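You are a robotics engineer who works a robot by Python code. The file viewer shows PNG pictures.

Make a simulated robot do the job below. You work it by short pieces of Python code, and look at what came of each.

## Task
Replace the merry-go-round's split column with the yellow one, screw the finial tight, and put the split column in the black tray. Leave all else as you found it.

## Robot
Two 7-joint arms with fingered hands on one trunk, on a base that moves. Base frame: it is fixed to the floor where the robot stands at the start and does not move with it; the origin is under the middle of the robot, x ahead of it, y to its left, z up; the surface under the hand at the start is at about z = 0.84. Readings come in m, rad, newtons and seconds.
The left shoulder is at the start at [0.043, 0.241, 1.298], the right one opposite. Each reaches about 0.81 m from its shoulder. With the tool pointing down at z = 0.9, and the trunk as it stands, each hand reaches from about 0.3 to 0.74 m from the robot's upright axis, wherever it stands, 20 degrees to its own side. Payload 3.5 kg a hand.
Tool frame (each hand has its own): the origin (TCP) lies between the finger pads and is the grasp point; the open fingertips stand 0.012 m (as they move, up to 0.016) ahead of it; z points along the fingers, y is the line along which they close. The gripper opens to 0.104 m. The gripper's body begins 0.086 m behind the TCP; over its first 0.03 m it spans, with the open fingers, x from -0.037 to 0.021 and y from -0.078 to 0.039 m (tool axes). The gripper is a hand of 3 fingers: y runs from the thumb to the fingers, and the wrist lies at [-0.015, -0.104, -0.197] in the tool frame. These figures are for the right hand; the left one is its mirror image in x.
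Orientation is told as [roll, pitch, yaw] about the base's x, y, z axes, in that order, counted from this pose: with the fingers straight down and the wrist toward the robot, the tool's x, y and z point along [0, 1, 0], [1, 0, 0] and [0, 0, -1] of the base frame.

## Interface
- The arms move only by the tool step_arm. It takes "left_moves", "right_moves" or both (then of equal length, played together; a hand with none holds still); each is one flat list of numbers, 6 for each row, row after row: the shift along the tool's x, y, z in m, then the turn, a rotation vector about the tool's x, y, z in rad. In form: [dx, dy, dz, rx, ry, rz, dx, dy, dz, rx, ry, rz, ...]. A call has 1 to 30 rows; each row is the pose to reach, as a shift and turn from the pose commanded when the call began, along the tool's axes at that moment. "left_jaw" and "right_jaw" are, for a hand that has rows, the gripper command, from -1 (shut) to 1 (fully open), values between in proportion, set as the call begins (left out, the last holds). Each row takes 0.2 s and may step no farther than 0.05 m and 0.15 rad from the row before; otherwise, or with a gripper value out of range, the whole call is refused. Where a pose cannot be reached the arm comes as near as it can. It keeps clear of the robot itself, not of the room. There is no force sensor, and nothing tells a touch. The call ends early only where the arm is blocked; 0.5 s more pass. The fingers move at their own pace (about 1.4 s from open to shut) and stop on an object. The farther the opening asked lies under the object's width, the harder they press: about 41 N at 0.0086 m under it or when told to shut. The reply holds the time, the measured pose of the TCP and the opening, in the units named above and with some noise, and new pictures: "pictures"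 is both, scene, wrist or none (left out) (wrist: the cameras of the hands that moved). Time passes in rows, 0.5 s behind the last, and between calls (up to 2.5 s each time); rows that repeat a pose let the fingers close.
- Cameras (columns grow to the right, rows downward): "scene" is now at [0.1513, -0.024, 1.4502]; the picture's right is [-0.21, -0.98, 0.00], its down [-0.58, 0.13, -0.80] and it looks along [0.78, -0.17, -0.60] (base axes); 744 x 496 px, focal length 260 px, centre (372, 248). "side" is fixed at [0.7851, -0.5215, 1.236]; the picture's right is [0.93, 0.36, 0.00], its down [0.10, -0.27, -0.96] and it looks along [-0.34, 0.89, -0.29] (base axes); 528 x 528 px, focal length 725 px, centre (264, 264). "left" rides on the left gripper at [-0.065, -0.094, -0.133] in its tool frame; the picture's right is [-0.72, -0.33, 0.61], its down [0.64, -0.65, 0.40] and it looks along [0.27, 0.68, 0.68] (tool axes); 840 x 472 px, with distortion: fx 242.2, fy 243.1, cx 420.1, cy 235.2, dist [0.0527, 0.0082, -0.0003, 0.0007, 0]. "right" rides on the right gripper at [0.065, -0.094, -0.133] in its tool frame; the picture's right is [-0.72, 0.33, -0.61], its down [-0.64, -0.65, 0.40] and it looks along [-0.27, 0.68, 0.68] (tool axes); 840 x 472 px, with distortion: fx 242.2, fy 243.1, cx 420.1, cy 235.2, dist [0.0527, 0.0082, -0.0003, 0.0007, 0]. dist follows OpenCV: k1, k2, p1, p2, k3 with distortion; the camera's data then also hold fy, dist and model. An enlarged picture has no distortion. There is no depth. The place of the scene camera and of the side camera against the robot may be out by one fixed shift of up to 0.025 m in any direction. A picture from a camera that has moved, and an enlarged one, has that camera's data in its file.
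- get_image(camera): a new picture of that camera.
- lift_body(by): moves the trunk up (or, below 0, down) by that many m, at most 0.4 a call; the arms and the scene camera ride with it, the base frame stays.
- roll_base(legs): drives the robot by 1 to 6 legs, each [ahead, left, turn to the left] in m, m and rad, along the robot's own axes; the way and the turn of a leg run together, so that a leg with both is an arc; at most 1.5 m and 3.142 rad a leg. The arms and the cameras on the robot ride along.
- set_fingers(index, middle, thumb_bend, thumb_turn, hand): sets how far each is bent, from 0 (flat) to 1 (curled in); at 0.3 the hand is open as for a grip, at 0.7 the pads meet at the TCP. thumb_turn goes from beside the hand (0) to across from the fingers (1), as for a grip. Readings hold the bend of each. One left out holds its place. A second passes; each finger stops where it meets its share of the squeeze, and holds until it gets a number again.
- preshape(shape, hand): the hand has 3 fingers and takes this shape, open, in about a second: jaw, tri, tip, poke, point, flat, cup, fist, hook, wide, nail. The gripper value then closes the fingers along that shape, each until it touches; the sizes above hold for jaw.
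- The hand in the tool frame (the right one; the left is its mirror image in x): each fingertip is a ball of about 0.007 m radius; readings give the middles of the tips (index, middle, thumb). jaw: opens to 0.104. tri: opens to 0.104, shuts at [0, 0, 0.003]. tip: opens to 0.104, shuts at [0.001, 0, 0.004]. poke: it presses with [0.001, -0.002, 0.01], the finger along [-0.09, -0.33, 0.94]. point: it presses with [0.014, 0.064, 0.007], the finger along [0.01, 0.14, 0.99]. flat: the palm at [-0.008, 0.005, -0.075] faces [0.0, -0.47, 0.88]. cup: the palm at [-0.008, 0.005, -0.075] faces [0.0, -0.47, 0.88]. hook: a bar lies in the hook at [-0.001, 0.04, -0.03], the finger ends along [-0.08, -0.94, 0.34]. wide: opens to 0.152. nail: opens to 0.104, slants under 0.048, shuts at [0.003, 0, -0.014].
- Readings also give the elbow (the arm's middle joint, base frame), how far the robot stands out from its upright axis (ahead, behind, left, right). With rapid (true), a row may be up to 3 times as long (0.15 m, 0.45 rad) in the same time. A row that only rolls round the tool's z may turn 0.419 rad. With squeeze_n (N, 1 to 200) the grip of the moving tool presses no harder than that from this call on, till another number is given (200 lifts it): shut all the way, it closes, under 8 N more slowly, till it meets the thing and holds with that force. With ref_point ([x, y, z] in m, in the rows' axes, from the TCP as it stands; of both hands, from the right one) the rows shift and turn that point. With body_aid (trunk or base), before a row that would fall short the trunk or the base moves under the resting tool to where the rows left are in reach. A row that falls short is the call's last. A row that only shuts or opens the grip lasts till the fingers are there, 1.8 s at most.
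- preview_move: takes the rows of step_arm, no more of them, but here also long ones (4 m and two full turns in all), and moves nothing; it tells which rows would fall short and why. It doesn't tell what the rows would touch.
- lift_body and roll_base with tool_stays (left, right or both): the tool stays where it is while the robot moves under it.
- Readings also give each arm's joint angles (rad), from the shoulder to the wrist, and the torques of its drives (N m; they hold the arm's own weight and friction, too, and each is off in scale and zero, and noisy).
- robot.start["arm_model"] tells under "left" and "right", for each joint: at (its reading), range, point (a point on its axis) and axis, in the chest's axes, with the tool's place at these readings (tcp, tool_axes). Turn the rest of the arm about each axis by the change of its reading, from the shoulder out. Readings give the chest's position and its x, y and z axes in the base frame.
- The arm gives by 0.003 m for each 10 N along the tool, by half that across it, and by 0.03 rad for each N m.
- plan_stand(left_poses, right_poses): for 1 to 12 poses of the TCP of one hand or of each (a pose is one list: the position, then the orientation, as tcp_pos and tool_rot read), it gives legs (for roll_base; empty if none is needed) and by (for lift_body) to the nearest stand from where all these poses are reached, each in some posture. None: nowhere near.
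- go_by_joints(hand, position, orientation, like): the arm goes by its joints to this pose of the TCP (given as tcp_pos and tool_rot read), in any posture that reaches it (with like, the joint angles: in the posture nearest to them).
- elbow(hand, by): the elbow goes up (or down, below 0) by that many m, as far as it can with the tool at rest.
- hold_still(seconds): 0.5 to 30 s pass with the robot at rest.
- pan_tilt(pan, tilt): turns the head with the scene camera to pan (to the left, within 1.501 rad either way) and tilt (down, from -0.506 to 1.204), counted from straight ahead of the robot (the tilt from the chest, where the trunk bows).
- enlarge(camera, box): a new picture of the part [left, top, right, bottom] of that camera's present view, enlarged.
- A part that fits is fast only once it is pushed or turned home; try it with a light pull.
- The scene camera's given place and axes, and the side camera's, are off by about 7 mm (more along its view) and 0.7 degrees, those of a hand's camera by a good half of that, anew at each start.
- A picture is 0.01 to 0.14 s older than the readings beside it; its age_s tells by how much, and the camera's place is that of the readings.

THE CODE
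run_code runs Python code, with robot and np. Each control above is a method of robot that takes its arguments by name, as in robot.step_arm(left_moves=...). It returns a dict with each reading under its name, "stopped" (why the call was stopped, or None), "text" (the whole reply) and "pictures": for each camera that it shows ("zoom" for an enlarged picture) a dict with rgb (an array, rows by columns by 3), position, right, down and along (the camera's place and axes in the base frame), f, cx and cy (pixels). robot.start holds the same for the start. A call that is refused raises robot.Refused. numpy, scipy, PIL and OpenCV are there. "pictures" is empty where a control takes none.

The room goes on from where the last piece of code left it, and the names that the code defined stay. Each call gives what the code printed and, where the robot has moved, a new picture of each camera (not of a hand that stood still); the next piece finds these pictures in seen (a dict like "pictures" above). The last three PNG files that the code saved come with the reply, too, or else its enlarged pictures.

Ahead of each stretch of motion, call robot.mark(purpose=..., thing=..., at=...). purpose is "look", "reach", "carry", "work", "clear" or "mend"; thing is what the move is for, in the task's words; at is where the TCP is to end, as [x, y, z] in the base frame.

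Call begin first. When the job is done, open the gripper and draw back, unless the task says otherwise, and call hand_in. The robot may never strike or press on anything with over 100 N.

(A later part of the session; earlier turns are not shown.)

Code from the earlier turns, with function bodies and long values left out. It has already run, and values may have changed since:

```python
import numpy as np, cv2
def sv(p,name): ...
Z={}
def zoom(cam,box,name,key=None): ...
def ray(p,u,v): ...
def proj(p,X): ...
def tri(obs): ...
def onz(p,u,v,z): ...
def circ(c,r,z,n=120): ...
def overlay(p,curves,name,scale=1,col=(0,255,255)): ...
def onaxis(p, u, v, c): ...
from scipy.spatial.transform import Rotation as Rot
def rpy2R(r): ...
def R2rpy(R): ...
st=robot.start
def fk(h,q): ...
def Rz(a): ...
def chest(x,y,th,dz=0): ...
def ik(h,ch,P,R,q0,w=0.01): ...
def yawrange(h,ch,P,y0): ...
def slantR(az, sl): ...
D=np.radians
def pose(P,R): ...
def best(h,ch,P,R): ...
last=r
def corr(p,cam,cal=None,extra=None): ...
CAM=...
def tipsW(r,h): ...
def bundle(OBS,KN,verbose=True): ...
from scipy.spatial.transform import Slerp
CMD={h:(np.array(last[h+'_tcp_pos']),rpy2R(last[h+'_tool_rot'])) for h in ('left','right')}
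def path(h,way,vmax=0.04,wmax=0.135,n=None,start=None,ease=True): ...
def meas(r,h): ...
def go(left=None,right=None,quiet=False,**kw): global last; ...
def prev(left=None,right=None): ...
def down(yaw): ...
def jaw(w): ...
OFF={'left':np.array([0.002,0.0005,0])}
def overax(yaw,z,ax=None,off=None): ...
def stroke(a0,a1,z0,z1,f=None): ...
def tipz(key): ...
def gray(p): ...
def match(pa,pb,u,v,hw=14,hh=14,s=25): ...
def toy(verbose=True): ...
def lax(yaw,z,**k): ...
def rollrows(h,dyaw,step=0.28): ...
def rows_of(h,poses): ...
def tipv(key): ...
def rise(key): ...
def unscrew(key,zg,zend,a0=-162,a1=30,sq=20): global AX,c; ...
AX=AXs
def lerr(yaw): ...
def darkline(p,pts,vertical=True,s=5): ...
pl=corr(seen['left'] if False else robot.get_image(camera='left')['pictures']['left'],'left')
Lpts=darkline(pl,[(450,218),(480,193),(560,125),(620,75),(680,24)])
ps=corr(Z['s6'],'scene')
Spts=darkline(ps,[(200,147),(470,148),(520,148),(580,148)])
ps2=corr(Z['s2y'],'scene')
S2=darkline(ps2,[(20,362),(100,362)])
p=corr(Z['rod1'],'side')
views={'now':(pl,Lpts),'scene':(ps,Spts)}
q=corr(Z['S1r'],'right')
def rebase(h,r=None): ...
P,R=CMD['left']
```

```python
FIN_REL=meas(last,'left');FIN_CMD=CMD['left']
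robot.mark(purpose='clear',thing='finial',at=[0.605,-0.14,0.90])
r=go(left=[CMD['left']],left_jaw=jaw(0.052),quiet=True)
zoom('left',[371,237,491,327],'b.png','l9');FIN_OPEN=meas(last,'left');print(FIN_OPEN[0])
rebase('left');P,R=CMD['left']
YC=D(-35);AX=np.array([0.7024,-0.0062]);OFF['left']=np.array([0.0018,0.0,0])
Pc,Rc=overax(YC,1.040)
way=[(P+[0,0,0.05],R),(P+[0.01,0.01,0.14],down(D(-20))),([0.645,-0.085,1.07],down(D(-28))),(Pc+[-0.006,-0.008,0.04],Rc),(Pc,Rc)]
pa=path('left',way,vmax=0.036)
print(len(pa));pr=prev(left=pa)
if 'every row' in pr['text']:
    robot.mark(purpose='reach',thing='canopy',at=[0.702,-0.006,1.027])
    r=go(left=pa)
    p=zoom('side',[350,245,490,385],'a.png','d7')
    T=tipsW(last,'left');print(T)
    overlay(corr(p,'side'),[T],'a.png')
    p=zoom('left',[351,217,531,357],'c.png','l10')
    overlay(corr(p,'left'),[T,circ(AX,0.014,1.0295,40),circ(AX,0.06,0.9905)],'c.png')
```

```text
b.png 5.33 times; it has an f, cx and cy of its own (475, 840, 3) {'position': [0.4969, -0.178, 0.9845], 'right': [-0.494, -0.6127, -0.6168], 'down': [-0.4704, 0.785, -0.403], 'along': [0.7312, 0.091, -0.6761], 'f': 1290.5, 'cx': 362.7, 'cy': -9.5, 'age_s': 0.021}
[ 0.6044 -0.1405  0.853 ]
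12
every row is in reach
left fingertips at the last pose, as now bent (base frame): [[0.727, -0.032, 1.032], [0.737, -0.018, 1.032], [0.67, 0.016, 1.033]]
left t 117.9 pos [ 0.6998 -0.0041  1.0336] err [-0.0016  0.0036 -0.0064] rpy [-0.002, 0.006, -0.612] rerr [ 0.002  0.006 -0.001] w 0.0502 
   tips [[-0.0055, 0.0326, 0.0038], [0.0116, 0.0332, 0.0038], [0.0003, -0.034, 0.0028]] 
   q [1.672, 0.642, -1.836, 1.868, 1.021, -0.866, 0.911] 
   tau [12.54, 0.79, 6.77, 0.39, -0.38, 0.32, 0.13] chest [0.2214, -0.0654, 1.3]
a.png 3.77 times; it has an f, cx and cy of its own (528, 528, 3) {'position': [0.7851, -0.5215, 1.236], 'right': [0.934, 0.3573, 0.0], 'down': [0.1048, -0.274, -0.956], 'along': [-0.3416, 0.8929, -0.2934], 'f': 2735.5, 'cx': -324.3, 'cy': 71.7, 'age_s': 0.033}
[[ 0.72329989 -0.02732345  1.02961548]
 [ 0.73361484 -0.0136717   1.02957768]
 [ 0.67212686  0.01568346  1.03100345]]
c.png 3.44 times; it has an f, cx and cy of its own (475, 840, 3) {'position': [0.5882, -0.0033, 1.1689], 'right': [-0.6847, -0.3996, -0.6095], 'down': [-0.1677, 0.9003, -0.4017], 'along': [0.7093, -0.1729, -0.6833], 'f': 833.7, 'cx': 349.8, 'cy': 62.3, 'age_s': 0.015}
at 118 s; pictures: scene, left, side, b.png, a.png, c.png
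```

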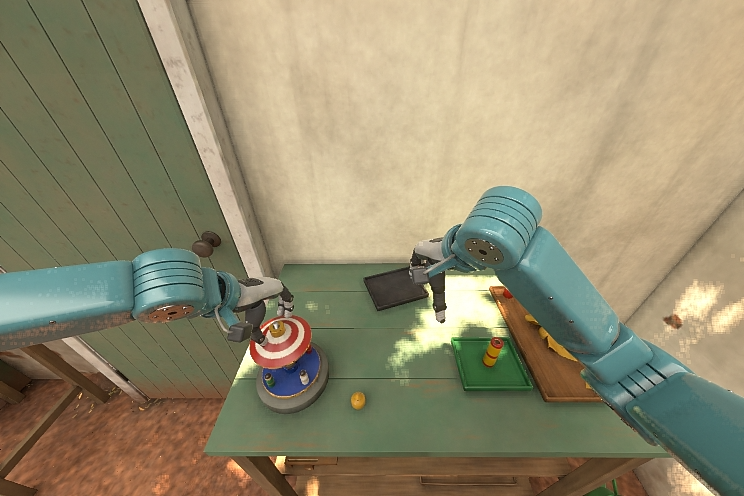

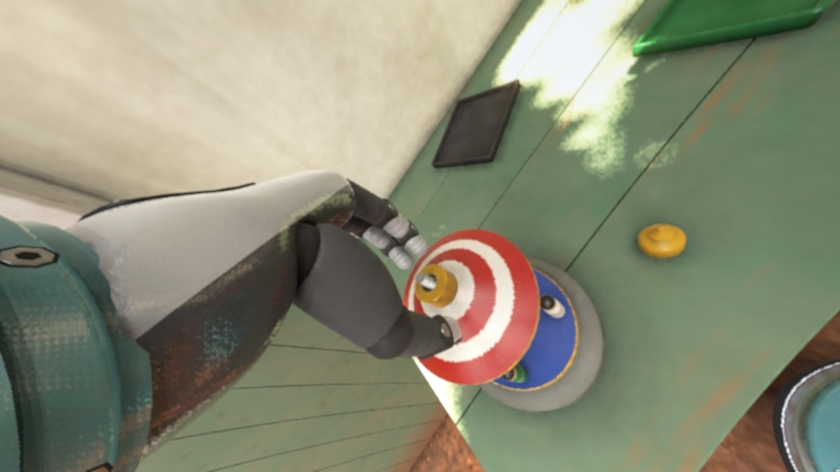

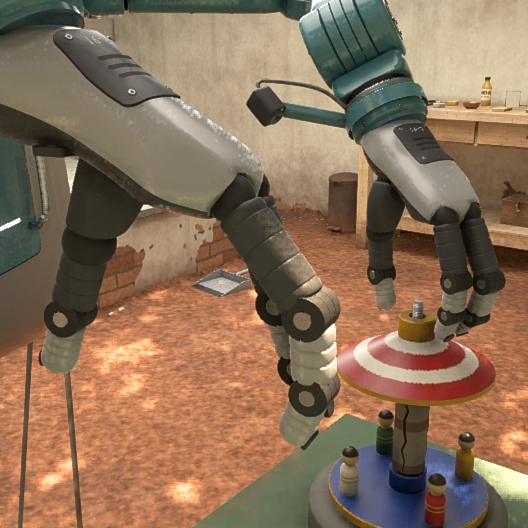

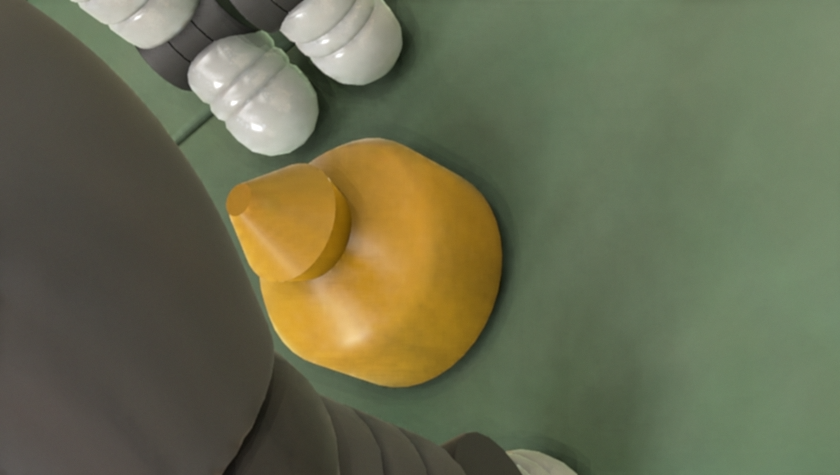

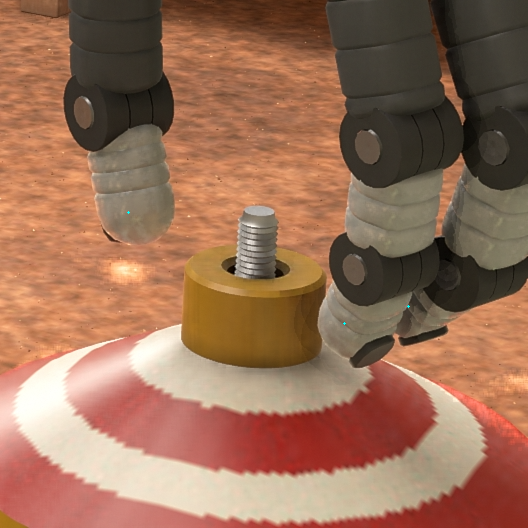

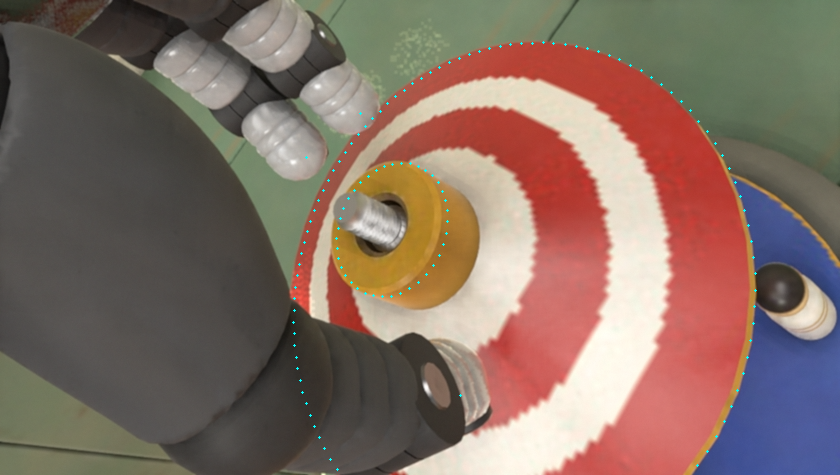

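```python
rebase('left');P,R=CMD['left']
Pc,Rc=overax(YC,1.0272);Pc=Pc+[-0.0005,0,0]
r=go(left=path('left',[(Pc,Rc)],n=2),left_jaw=jaw(0.040))
P,R=meas(last,'left');print('axis in tool',np.round(R.T@(np.r_[AX,P[2]]-P),4))
p=zoom('side',[350,245,490,385],'a.png','d8')
T=tipsW(last,'left');print(T)
overlay(corr(p,'side'),[T],'a.png')
p=zoom('left',[351,217,531,357],'c.png','l11')
overlay(corr(p,'left'),[T,circ(AX,0.014,1.0295,40),circ(AX,0.06,0.9905)],'c.png')
```

```text
left t 118.8 pos [ 0.7032 -0.0093  1.0298] err [ 0.0023 -0.0016  0.0026] rpy [0.0, -0.001, -0.611] rerr [-0.001 -0.001 -0.   ] w 0.0392 
   tips [[-0.0062, 0.0248, 0.0036], [0.0108, 0.0258, 0.0025], [0.0003, -0.0255, 0.002]] 
   q [1.653, 0.628, -1.836, 1.859, 0.988, -0.862, 0.932] 
   tau [12.57, 0.27, 6.86, 0.16, -0.42, 0.26, 0.15] chest [0.2212, -0.0652, 1.3001]
axis in tool [ 0.0021 -0.0024 -0.    ]
a.png 3.77 times; it has an f, cx and cy of its own (528, 528, 3) {'position': [0.7851, -0.5215, 1.236], 'right': [0.934, 0.3573, 0.0], 'down': [0.1048, -0.274, -0.956], 'along': [-0.3416, 0.8929, -0.2934], 'f': 2735.5, 'cx': -324.3, 'cy': 71.7, 'age_s': 0.02}
[[ 0.71995913 -0.02860775  1.0262248 ]
 [ 0.73052998 -0.01525654  1.0273258 ]
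 [ 0.68248735  0.00557358  1.0277745 ]]
c.png 3.44 times; it has an f, cx and cy of its own (475, 840, 3) {'position': [0.5886, -0.0086, 1.1604], 'right': [-0.6795, -0.4019, -0.6139], 'down': [-0.1665, 0.8993, -0.4044], 'along': [0.7145, -0.1725, -0.678], 'f': 833.7, 'cx': 349.8, 'cy': 62.3, 'age_s': 0.035}
at 119 s; pictures: scene, left, side, a.png, c.png
```

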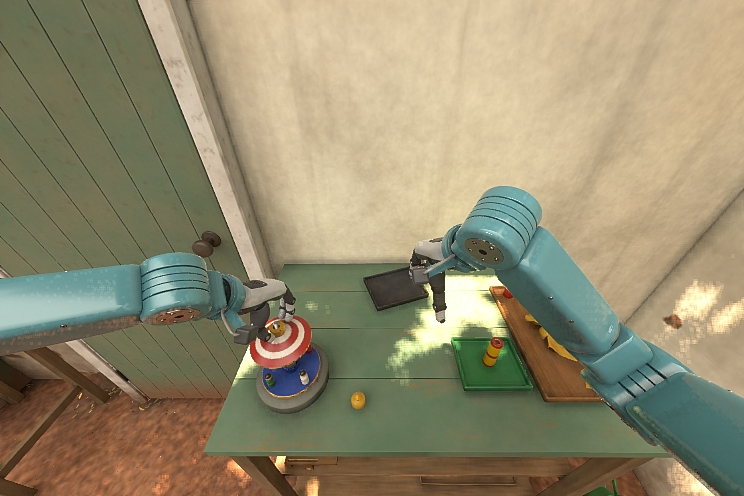

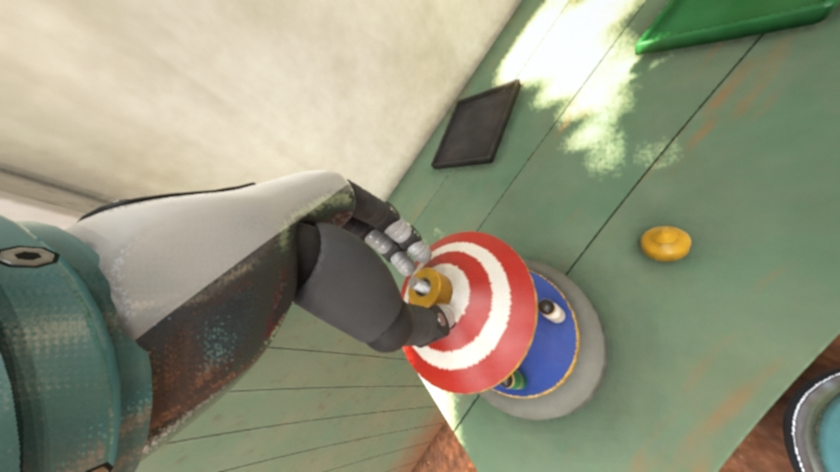

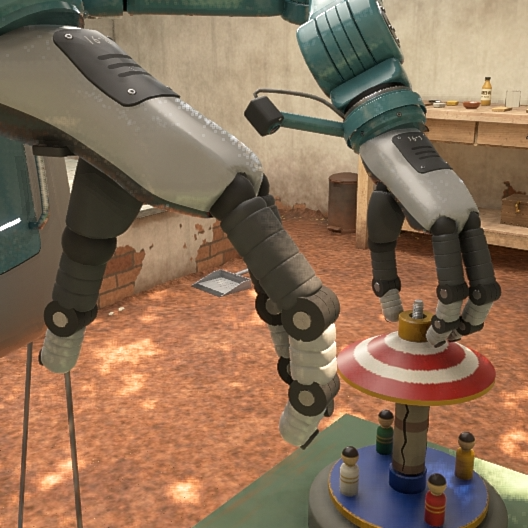

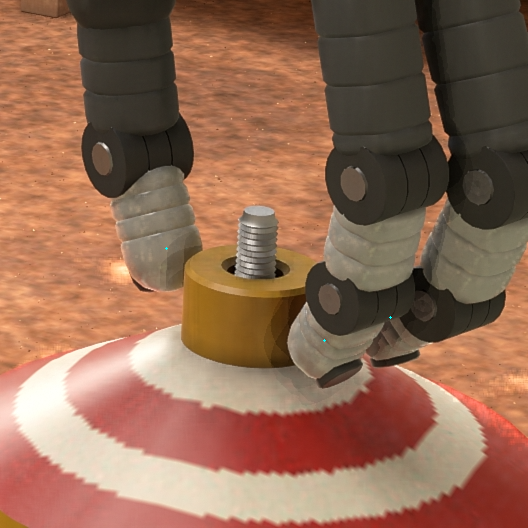

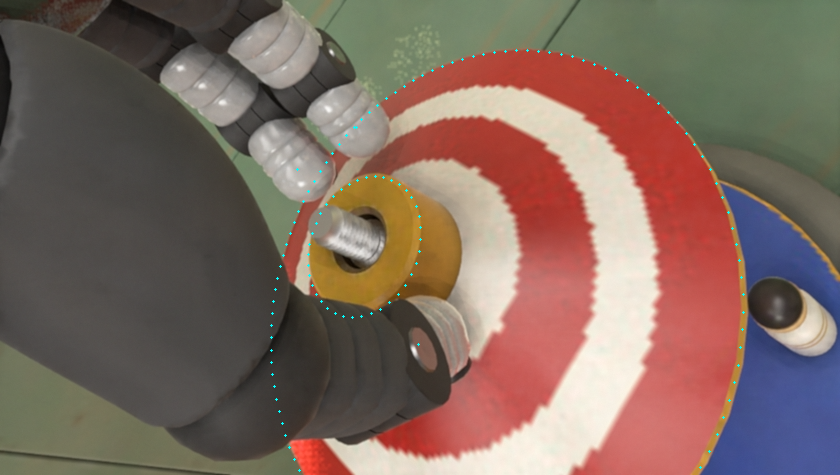

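```python
def orth(B): U,_,Vt=np.linalg.svd(B);return U@Vt
CAMT={'left':(np.array([-0.065,-0.094,-0.133]),orth(np.array([[-0.72,-0.33,0.61],[0.64,-0.65,0.40],[0.27,0.68,0.68]]).T)),'right':(np.array([0.065,-0.094,-0.133]),orth(np.array([[-0.72,0.33,-0.61],[-0.64,-0.65,0.40],[-0.27,0.68,0.68]]).T))}
def camtcp(h,p=None):
    p=p or robot.get_image(camera=h)['pictures'][h]
    B=orth(np.stack([p['right'],p['down'],p['along']],1));t,Bt=CAMT[h];R=B@Bt.T
    return np.array(p['position'])-R@t,R
for h,key,rr in (('left','S0l',st),('right','S0r',st)):
    P,R=camtcp(h,Z[key]);print(h,np.round(P,4),np.round(R2rpy(R),4),rr[h+'_tcp_pos'],rr[h+'_tool_rot'])
for key in ('l2','l3','l4','l5','u8h','l6','l8','l9','l10','l11'):
    P,R=camtcp('left',Z[key]);print(key,np.round(P,4),np.round(R2rpy(R),4))
for i in range(3):
    P,R=camtcp('left');print(np.round(P,4),np.round(R2rpy(R),4))
print(CMD['left'][0])
print(robot.get_image(camera='left')['text'])
```

```text
left [0.4348 0.183  1.0602] [-0.0004 -0.0049 -0.0002] [0.4326, 0.1833, 1.0593] [0.002, 0.001, -0.001]
right [ 0.4597 -0.1966  1.0964] [-0.0003 -0.0038 -0.0013] [0.4602, -0.1973, 1.0955] [0.0, 0.0, -0.001]
l2 [0.6405 0.0964 1.0592] [-0.0008 -0.0056 -0.0534]
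l3 [0.7029 0.0027 1.0644] [ 5.0000e-03 -2.7000e-03 -3.0488e+00]
l4 [7.0170e-01 8.0000e-04 1.0437e+00] [ 0.0068 -0.0049 -2.8214]
l5 [ 0.701  -0.0027  1.0436] [-0.0099 -0.0055  0.4893]
u8h [ 0.7053 -0.0074  1.052 ] [-3.0000e-04 -6.8000e-03  1.0881e+00]
l6 [ 0.6063 -0.1382  0.8608] [-0.0006 -0.0008 -0.2515]
l8 [ 0.6042 -0.1383  0.8508] [-0.0041 -0.0036 -0.2512]
l9 [ 0.6051 -0.1382  0.8523] [ 0.0038 -0.0064 -0.2521]
l10 [ 0.7021 -0.0043  1.0356] [-0.0026  0.0018 -0.6123]
l11 [ 0.7034 -0.0096  1.0279] [ 3.000e-04 -5.000e-03 -6.104e-01]
[ 0.7034 -0.0096  1.0279] [ 3.000e-04 -5.000e-03 -6.104e-01]
[ 0.7034 -0.0096  1.0279] [ 3.000e-04 -5.000e-03 -6.104e-01]
[ 0.7034 -0.0096  1.0279] [ 3.000e-04 -5.000e-03 -6.104e-01]
[ 0.70086756 -0.00767447  1.0272    ]
taken
at 119 s; pictures: none, as the robot has not moved
```

```python
def best_pose(h):
    P1,R1=meas(last,h);P2,R2=camtcp(h);P2=P2-R1@np.array([0,0.001,0])
    return 0.35*P1+0.65*P2,R1
P,R=CMD['left']
r=go(left=[(P+[-0.0018,0.0015,-0.0003],R)],quiet=True)
r=go(left=[CMD['left']],left_jaw=-1,squeeze_n=18)
CAN_GRIP=best_pose('left');CAN_CMD=CMD['left'];print(CAN_GRIP[0])
zoom('side',[330,245,510,425],'a.png','d9')
zoom('left',[351,217,531,357],'c.png','l12')
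robot.mark(purpose='carry',thing='canopy',at=[0.64,0.15,1.10])
P,R=CMD['left']
r=go(left=path('left',[(P+[0,0,0.072],R)],vmax=0.016))
zoom('side',[320,200,528,528],'b.png','d10')
```

```text
left t 120.8 pos [ 0.6996 -0.0087  1.0284] err [ 0.0005 -0.0025  0.0015] rpy [-0.001, -0.001, -0.612] rerr [-0.001 -0.    -0.001] w 0.0226 
   tips [[-0.0071, 0.0171, 0.0031], [0.011, 0.0181, 0.0032], [-0.0011, -0.0166, 0.0032]] 
   q [1.672, 0.63, -1.861, 1.869, 0.988, -0.852, 0.948] 
   tau [13.29, 0.72, 7.61, -0.32, -0.45, 0.46, 0.09] chest [0.2213, -0.0654, 1.2997]
[ 0.70064346 -0.00747034  1.02830455]
a.png 2.93 times; it has an f, cx and cy of its own (528, 528, 3) {'position': [0.7851, -0.5215, 1.236], 'right': [0.934, 0.3573, 0.0], 'down': [0.1048, -0.274, -0.956], 'along': [-0.3416, 0.8929, -0.2934], 'f': 2127.6, 'cx': -193.6, 'cy': 55.7, 'age_s': 0.045}
c.png 3.44 times; it has an f, cx and cy of its own (475, 840, 3) {'position': [0.5871, -0.0066, 1.1607], 'right': [-0.6781, -0.404, -0.6139], 'down': [-0.1685, 0.8986, -0.4052], 'along': [0.7153, -0.1713, -0.6774], 'f': 833.7, 'cx': 349.8, 'cy': 62.3, 'age_s': 0.027}
left t 122.4 pos [ 0.7014 -0.0085  1.101 ] err [ 0.0023 -0.0023  0.0021] rpy [-0.001, -0.001, -0.612] rerr [-0.001 -0.    -0.001] w 0.0207 
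   tips [[-0.0068, 0.0177, 0.0043], [0.0105, 0.0184, 0.0043], [-0.0011, -0.0166, 0.0032]] 
   q [1.801, 0.651, -1.777, 1.897, 1.185, -0.951, 0.855] 
   tau [13.2, 0.48, 7.32, -1.11, -0.34, 0.47, 0.09] chest [0.2214, -0.0654, 1.2997]
b.png 1.61 times; it has an f, cx and cy of its own (528, 528, 3) {'position': [0.7851, -0.5215, 1.236], 'right': [0.934, 0.3573, 0.0], 'down': [0.1048, -0.274, -0.956], 'along': [-0.3416, 0.8929, -0.2934], 'f': 1167.6, 'cx': 103.0, 'cy': 103.0, 'age_s': 0.018}
at 122 s; pictures: scene, left, side, a.png, c.png, b.png
```

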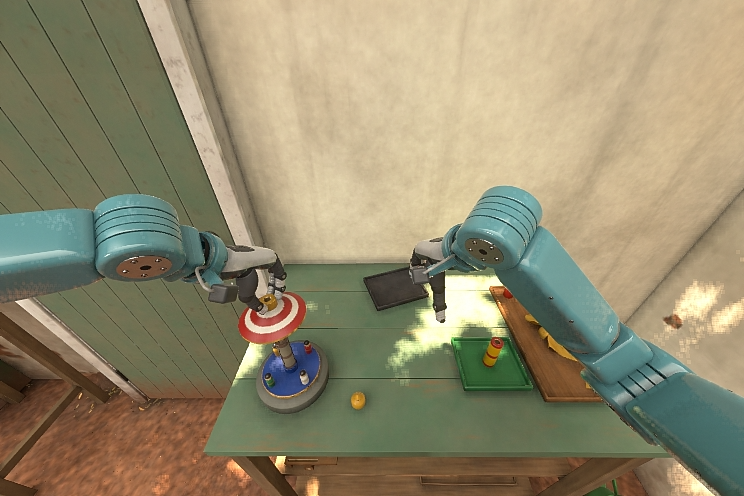

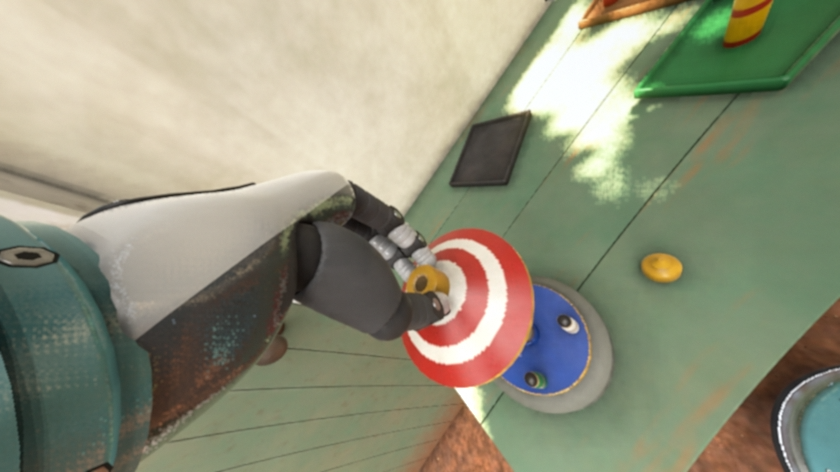

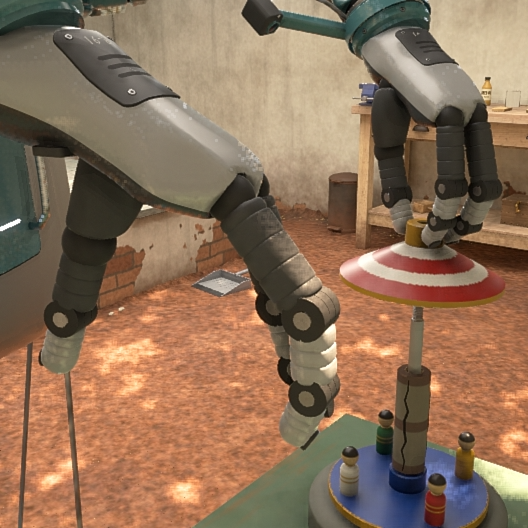

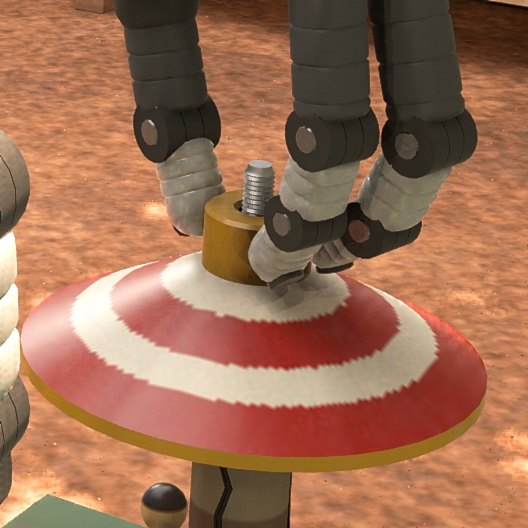

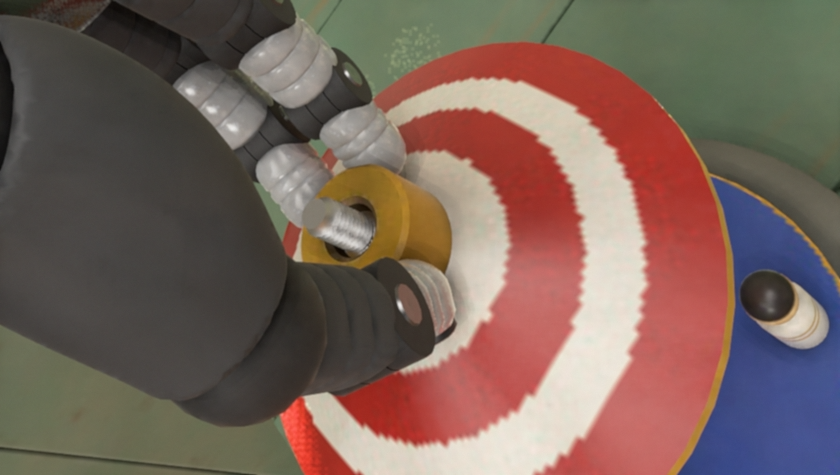

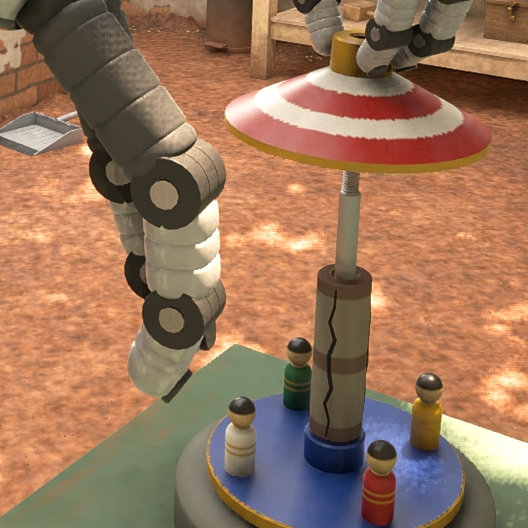

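```python
CAN_UP=CMD['left'];CAN_UPM=best_pose('left')
Z['can_up_side']=zoom('side',[330,200,520,390],'c.png','can_up')
p=zoom('side',[355,295,475,415],'a.png','col_top')
p2=zoom('side',[350,400,470,520],'b.png','col_bot')
c,_=toy()
```

```text
c.png 2.78 times; it has an f, cx and cy of its own (528, 528, 3) {'position': [0.7851, -0.5215, 1.236], 'right': [0.934, 0.3573, 0.0], 'down': [0.1048, -0.274, -0.956], 'along': [-0.3416, 0.8929, -0.2934], 'f': 2015.7, 'cx': -183.4, 'cy': 177.9, 'age_s': 0.018}
a.png 4.40 times; it has an f, cx and cy of its own (528, 528, 3) {'position': [0.7851, -0.5215, 1.236], 'right': [0.934, 0.3573, 0.0], 'down': [0.1048, -0.274, -0.956], 'along': [-0.3416, 0.8929, -0.2934], 'f': 3191.5, 'cx': -400.4, 'cy': -136.4, 'age_s': 0.018}
b.png 4.40 times; it has an f, cx and cy of its own (528, 528, 3) {'position': [0.7851, -0.5215, 1.236], 'right': [0.934, 0.3573, 0.0], 'down': [0.1048, -0.274, -0.956], 'along': [-0.3416, 0.8929, -0.2934], 'f': 3191.5, 'cx': -378.4, 'cy': -598.4, 'age_s': 0.018}
wh 4.13 14.22 0.97
rd 13.69 8.31 0.89
ye -1.03 2.53 0.95
toy axis [ 0.7025 -0.0063] turn deg 5.2
at 122 s; pictures: c.png, a.png, b.png
```

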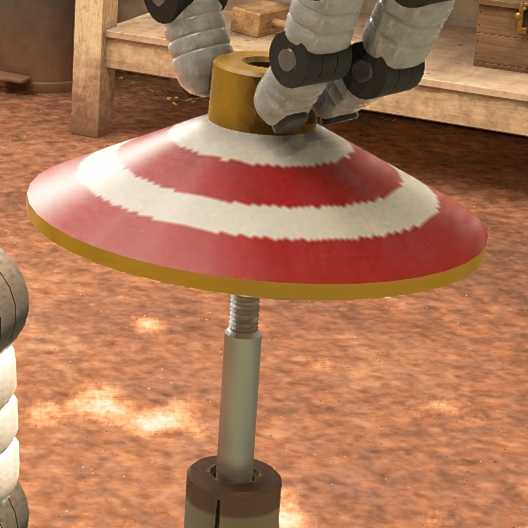

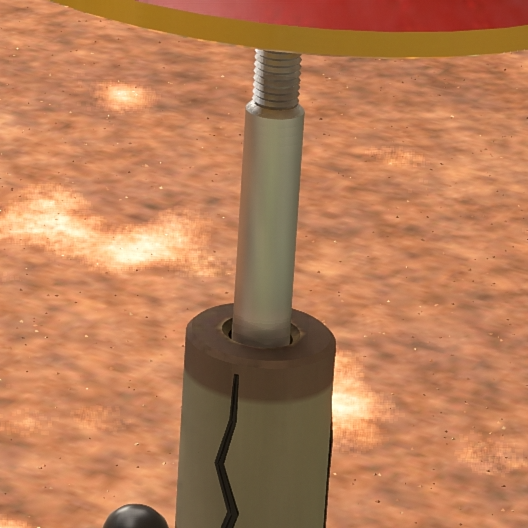

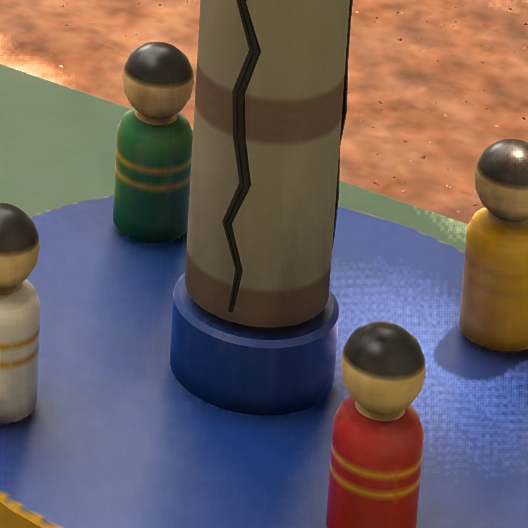

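```python
AX=c.copy()
p=corr(Z['col_top'],'side')
for nm,uv in dict(shoulderL=(245,108),shoulderR=(305,111),rodL=(234,300),rodR=(293,300),colTL=(185,335),colTR=(336,341),holeL=(218,328),holeR=(305,332),thrL=(254,80),thrR=(301,80)).items(): print(nm,np.round(onaxis(p,*uv,AX),4))
p=corr(Z['col_bot'],'side')
for nm,uv in dict(colBL=(184,283),colBR=(329,290),collarL=(172,293),collarR=(339,303),collarBL=(171,365)).items(): print(nm,np.round(onaxis(p,*uv,AX),4))
# yellow column: fit axis & heights in three views
p=zoom('scene',[455,325,530,375],'a.png','s_y3')
p=zoom('right',[365,390,455,450],'b.png','r_y3')
p=zoom('scene',[355,255,445,315],'c.png','s_b3')
```

```text
shoulderL [0.0048 1.0272]
shoulderR [-0.0054  1.0275]
rodL [0.0046 0.9909]
rodR [-0.0056  0.992 ]
colTL [0.0127 0.9834]
colTR [-0.0134  0.985 ]
holeL [0.007  0.9853]
holeR [-0.008   0.9861]
thrL [0.0036 1.0325]
thrR [-0.0043  1.0331]
colBL [0.0124 0.9002]
colBR [-0.0137  0.9024]
collarL [0.0145 0.8978]
collarR [-0.0157  0.9   ]
collarBL [0.0139 0.8825]
a.png 9.92 times; it has an f, cx and cy of its own (496, 744, 3) {'position': [0.3481, -0.0963, 1.45], 'right': [-0.2638, -0.9646, 0.0], 'down': [-0.5758, 0.1575, -0.8023], 'along': [0.7738, -0.2117, -0.597], 'f': 2579.7, 'cx': -823.4, 'cy': -763.8, 'age_s': 0.031}
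b.png 8.65 times; it has an f, cx and cy of its own (475, 840, 3) {'position': [0.5567, -0.2157, 1.2288], 'right': [0.2864, -0.736, 0.6135], 'down': [-0.686, -0.6045, -0.4048], 'along': [0.6688, -0.3049, -0.678], 'f': 2094.0, 'cx': 505.5, 'cy': -1302.3, 'age_s': 0.04}
c.png 8.27 times; it has an f, cx and cy of its own (496, 744, 3) {'position': [0.3481, -0.0963, 1.45], 'right': [-0.2638, -0.9646, 0.0], 'down': [-0.5758, 0.1575, -0.8023], 'along': [0.7738, -0.2117, -0.597], 'f': 2149.7, 'cx': 140.5, 'cy': -57.9, 'age_s': 0.031}
at 122 s; pictures: a.png, b.png, c.png
```

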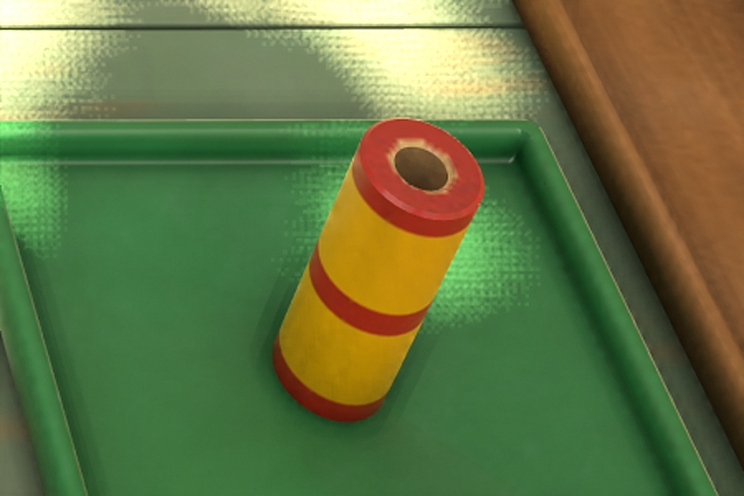

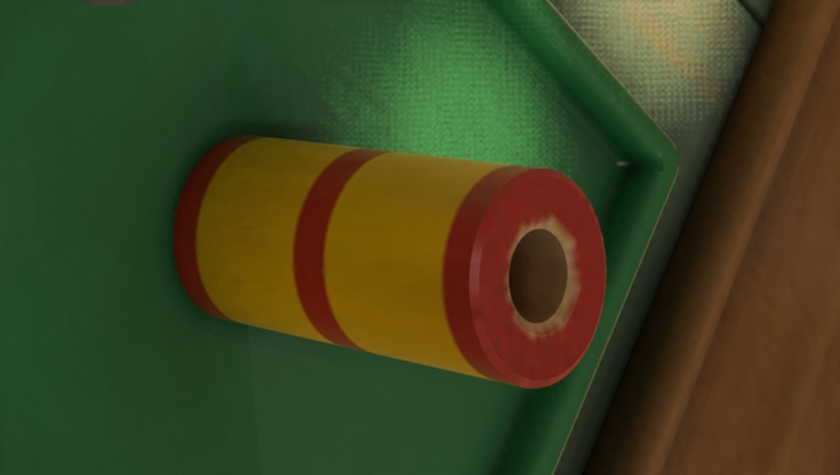

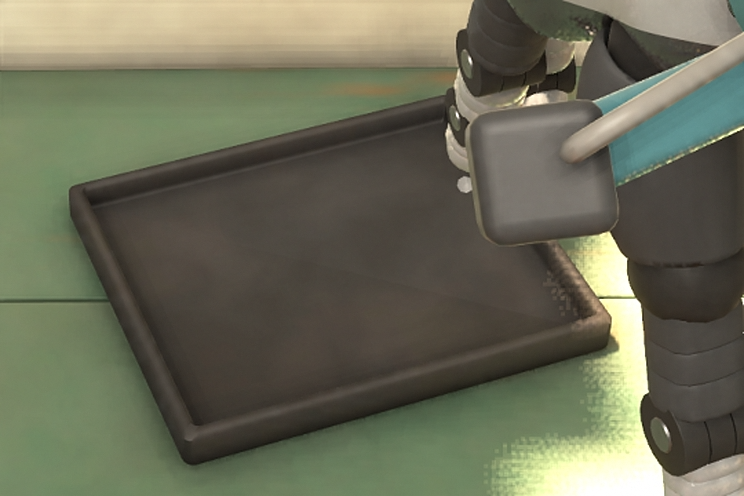

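```python
ps=corr(Z['s_b3'],'scene')
TC=[onz(ps,u,v,0.853) for u,v in ((190,437),(603,317),(77,190))];print(np.round(TC,3),'centre',(TC[1]+TC[2])/2)
X,e=tri([(corr(Z['s_y3'],'scene'),421,167),(corr(Z['r_y3'],'right'),539,276),(corr(Z['scene_yel'],'scene'),385,149),(corr(Z['S2l'],'left'),273.5,386)]);print('yellow top',X,e)
YEL=X.copy()
for k,cam,uv in (('s_y3','scene',(329,374)),('r_y3','right',(235,228))): print(onaxis(corr(Z[k],cam),*uv,YEL))
for nm,(u,v) in dict(red=(535,118),white=(622,298)).items(): print(nm,onz(corr(Z['r2y'],'right'),u,v,0.848))
OFF['right']=np.array([-0.0015,0,0.0035])
SL=D(55)
def rgrip(ax,z,az,back=0,off=None,sl=None):
    R=slantR(D(az),sl or SL);off=OFF['right'] if off is None else off
    return np.array([ax[0],ax[1],z])-R@off-back*R[:,2],R
rebase('right')
AZ=78;ZC=0.967
Rm=Slerp([0,1],Rot.from_matrix([CMD['right'][1],slantR(D(AZ),SL)]))(0.6).as_matrix()
wayR=[([0.675,-0.17,1.06],Rm),rgrip(AX,ZC,AZ,0.075),rgrip(AX,ZC,AZ,0.028)]
pr_=path('right',wayR,vmax=0.03,wmax=0.11)
P,R=CMD['left']
pl_=path('left',[(P+[-0.01,0.03,0.006],R),([0.645,0.15,1.10],R)],vmax=0.03)
print(len(pr_),len(pl_))
N=len(pr_);prev(left=pl_+[pl_[-1]]*(N-len(pl_)),right=pr_)
full=wayR+[rgrip(AX,ZC,AZ),rgrip(AX,ZC+0.16,AZ),rgrip([0.82,-0.22],1.05,45),rgrip([0.89,-0.315],0.912,25),rgrip([0.89,-0.315],0.93,25,0.08),rgrip(YEL,0.95,20,0.06),rgrip(YEL,0.911,20),rgrip(YEL,1.05,20),rgrip(AX,1.13,AZ)]
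prev(right=full)
```

```text
[[ 0.835 -0.249  0.853]
 [ 0.845 -0.413  0.853]
 [ 0.969 -0.243  0.853]] centre [ 0.90696798 -0.32766861  0.853     ]
yellow top [ 0.60489622 -0.45633688  0.92815384] [array([ 0.0005, -0.0001,  0.0003]), array([-0.0007,  0.0006, -0.0006]), array([-0.0001, -0.0003,  0.0001]), array([ 0.0004, -0.0002,  0.0002])]
(np.float64(-0.0008711378245424288), np.float64(0.8422847697798439))
(np.float64(0.00010085004138392748), np.float64(0.8451598749435516))
red [ 0.77405216 -0.6475307   0.848     ]
white [ 0.69802244 -0.75241399  0.848     ]
12 7
every row is in reach
left fingertips at the last pose, as now bent (base frame): [[0.656, 0.133, 1.098], [0.668, 0.146, 1.098], [0.632, 0.157, 1.099]]
right fingertips at the last pose, as now bent (base frame): [[0.756, -0.037, 0.989], [0.755, -0.045, 0.974], [0.641, -0.016, 0.984]]
every row is in reach
right fingertips at the last pose, as now bent (base frame): [[0.761, -0.014, 1.136], [0.76, -0.023, 1.121], [0.645, 0.006, 1.131]]
at 122 s; pictures: scene, side
```

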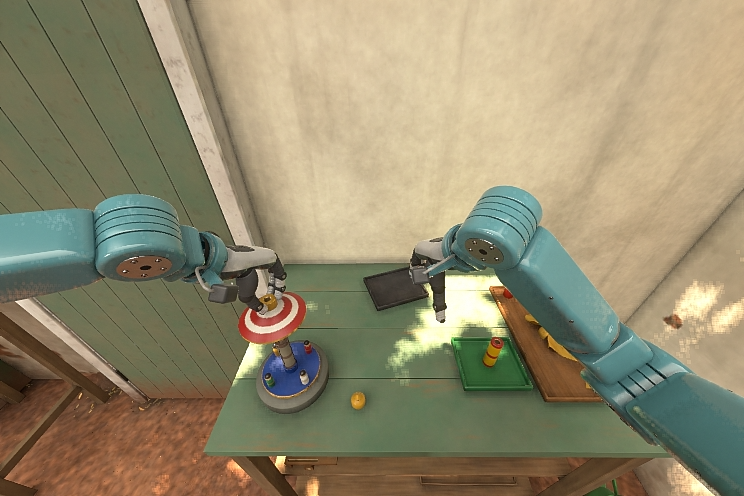

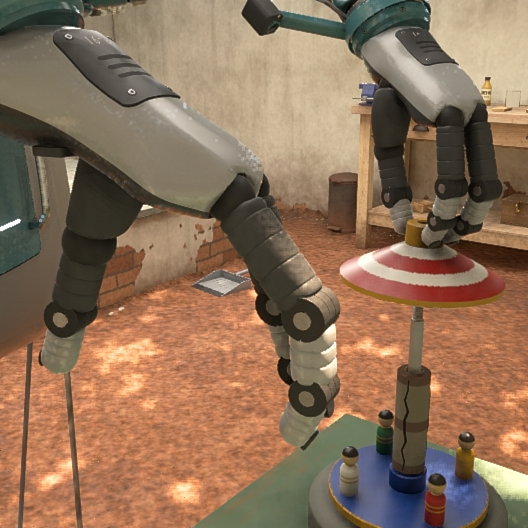

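```python
robot.mark(purpose='reach',thing='split column',at=[0.702,-0.008,0.968])
r=go(left=pl_,right=pr_,right_jaw=jaw(0.056))
print(r['right_elbow'],'best',best_pose('right')[0],'cmd',CMD['right'][0])
T=tipsW(last,'right')
def colcurves(ax,z0,z1,r=0.013): return [circ(ax,r,z0,30),circ(ax,r,z1,30)]
def zoomat(cam,X,hw,hh,name,key):
    pp=proj(corr(robot.get_image(camera=cam)['pictures'][cam],cam),X)[0];W,H={'scene':(744,496),'side':(528,528)}.get(cam,(840,472))
    u=int(np.clip(pp[0],hw,W-hw));v=int(np.clip(pp[1],hh,H-hh))
    p=robot.enlarge(camera=cam,box=[u-hw,v-hh,u+hw,v+hh])['pictures']['zoom'];Z[key]=p;CAM[key]=cam;sv(p,name);return corr(p,cam)
p=zoomat('right',np.r_[AX,0.97],120,80,'a.png','r4');overlay(p,[T]+colcurves(AX,0.899,0.985)+[circ(AX,0.003,1.0425,12)],'a.png')
p=zoomat('left',np.r_[AX,0.98],120,80,'b.png','l13');overlay(p,[T]+colcurves(AX,0.899,0.985)+[circ(AX,0.003,1.0425,12)],'b.png')
p=zoomat('scene',np.r_[AX,0.97],75,50,'c.png','s7');overlay(p,[T]+colcurves(AX,0.899,0.985)+[circ(AX,0.003,1.0425,12)],'c.png')
```

```text
left t 125.3 pos [0.6473 0.1469 1.102 ] err [ 0.0023 -0.0031  0.002 ] rpy [-0.001, -0.001, -0.612] rerr [-0.001 -0.    -0.001] w 0.021 
   tips [[-0.0062, 0.0176, 0.0036], [0.0113, 0.0175, 0.0042], [-0.0024, -0.0171, 0.0029]] 
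   q [1.859, 1.213, -1.829, 2.183, 1.3, -0.902, 0.52] 
   tau [9.1, -0.75, 6.95, -0.24, -0.17, 0.58, 0.1] chest [0.2216, -0.0656, 1.3012]
right t 125.3 pos [ 0.6987 -0.0274  0.9849] err [ 0.0014  0.0033 -0.0014] rpy [0.963, 0.0, -0.207] rerr [ 0.003 -0.001  0.002] w 0.0544 
   tips [[0.0062, 0.0354, 0.0034], [-0.0108, 0.0354, 0.004], [-0.0001, -0.0366, 0.0029]] 
   q [0.431, 0.192, -0.745, 1.74, 0.241, -0.784, 1.349] 
   tau [8.57, -2.65, 2.54, 5.14, -0.24, 0.79, -0.06] chest [0.2216, -0.0656, 1.3012]
[0.355, -0.3533, 1.0299] best [ 0.69814168 -0.0281537   0.9838411 ] cmd [ 0.69728151 -0.03067589  0.98629639]
at 125 s; pictures: scene, right, left, side, a.png, b.png, c.png
```

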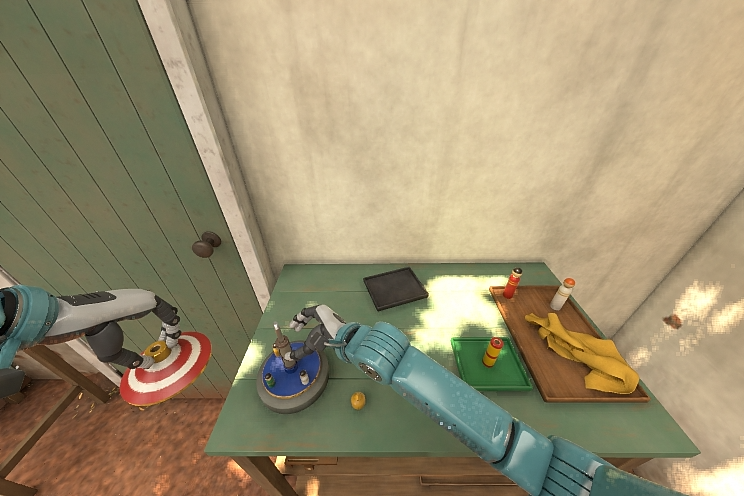

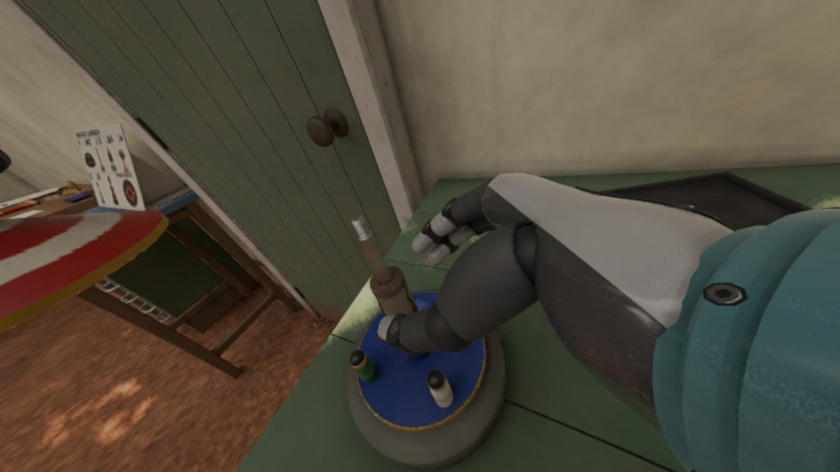

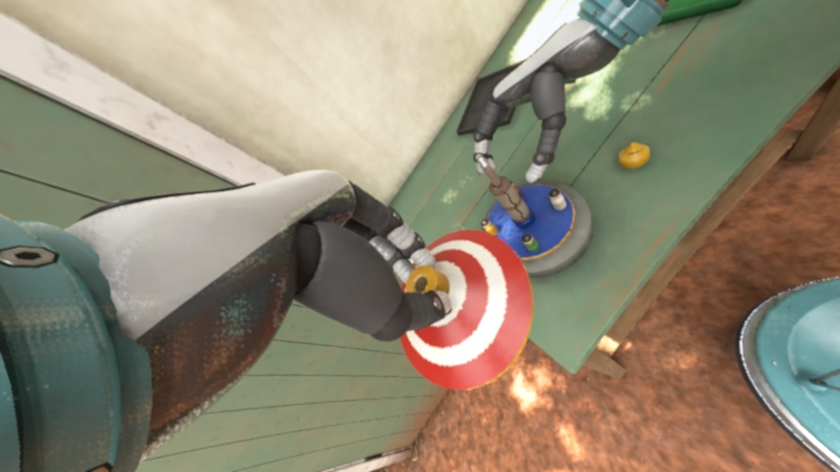

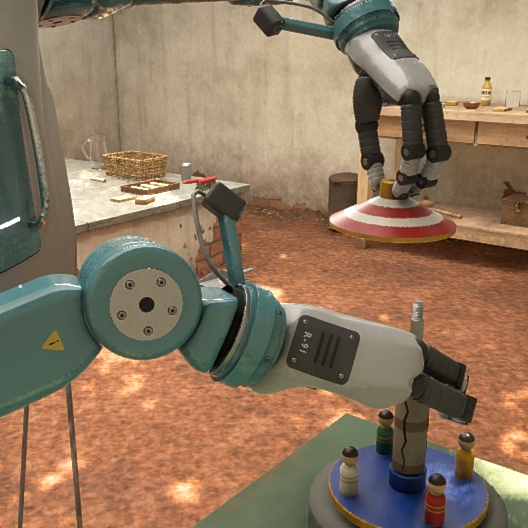

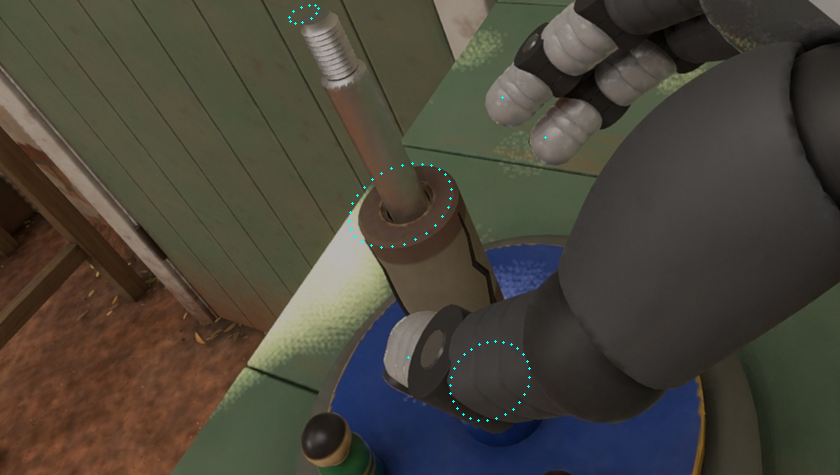

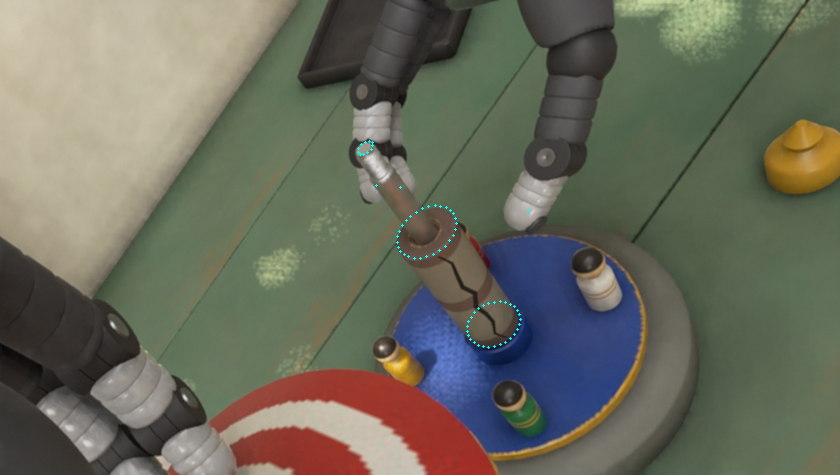

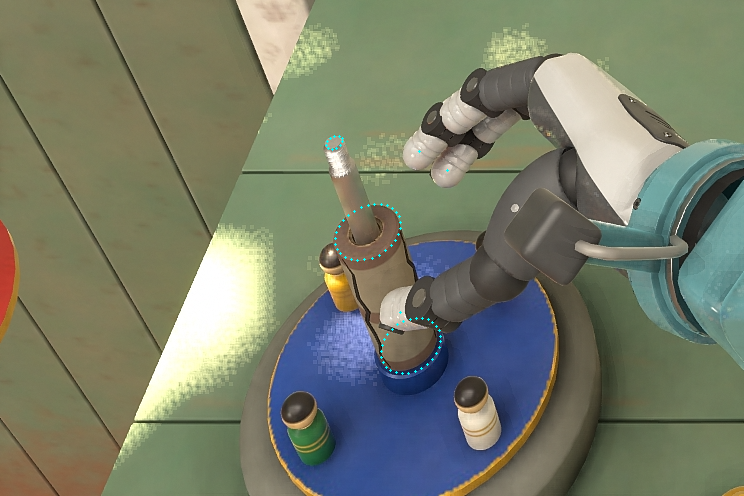

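```python
P,R=meas(last,'right');CMD['right']=(P+[-0.0002,-0.0004,-0.0004],R)
r=go(right=path('right',[rgrip(AX,ZC,AZ)],n=3),right_jaw=jaw(0.044),quiet=True)
P,R=meas(last,'right');print(P,best_pose('right')[0],CMD['right'][0])
r=go(right=[CMD['right']],right_jaw=-1,squeeze_n=12)
COL_GRIP=(meas(last,'right'),best_pose('right'),CMD['right']);print(best_pose('right')[0])
T=tipsW(last,'right')
p=zoomat('right',np.r_[AX,0.97],120,80,'a.png','r5');overlay(p,[T]+colcurves(AX,0.899,0.985)+[circ(AX,0.003,1.0425,12)],'a.png')
p=zoomat('left',np.r_[AX,0.98],90,60,'b.png','l14');overlay(p,[T]+colcurves(AX,0.899,0.985)+[circ(AX,0.003,1.0425,12)],'b.png')
p=zoomat('scene',np.r_[AX,0.97],75,50,'c.png','s8');overlay(p,[T]+colcurves(AX,0.899,0.985)+[circ(AX,0.003,1.0425,12)],'c.png')
toy();
```

```text
[ 0.703 -0.01   0.97 ] [ 0.70203898 -0.00997934  0.96946305] [ 0.70205023 -0.00824084  0.97023625]
right t 127.9 pos [ 0.7032 -0.0102  0.9699] err [ 0.0011 -0.002  -0.0003] rpy [0.956, -0.001, -0.213] rerr [-0.004 -0.    -0.004] w 0.0222 
   tips [[0.0063, 0.0167, 0.0042], [-0.0114, 0.0141, 0.0042], [-0.0002, -0.0203, 0.003]] 
   q [0.429, 0.129, -0.756, 1.66, 0.187, -0.75, 1.347] 
   tau [8.77, -3.2, 1.6, 5.59, -0.08, 0.89, -0.01] chest [0.2219, -0.0656, 1.3012]
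[ 0.70226692 -0.0102219   0.96934086]
wh 4.1 14.25 0.97
rd 13.7 8.29 0.88
ye -0.99 2.53 0.95
toy axis [ 0.7025 -0.0063] turn deg 5.2
at 128 s; pictures: scene, right, side, a.png, b.png, c.png
```

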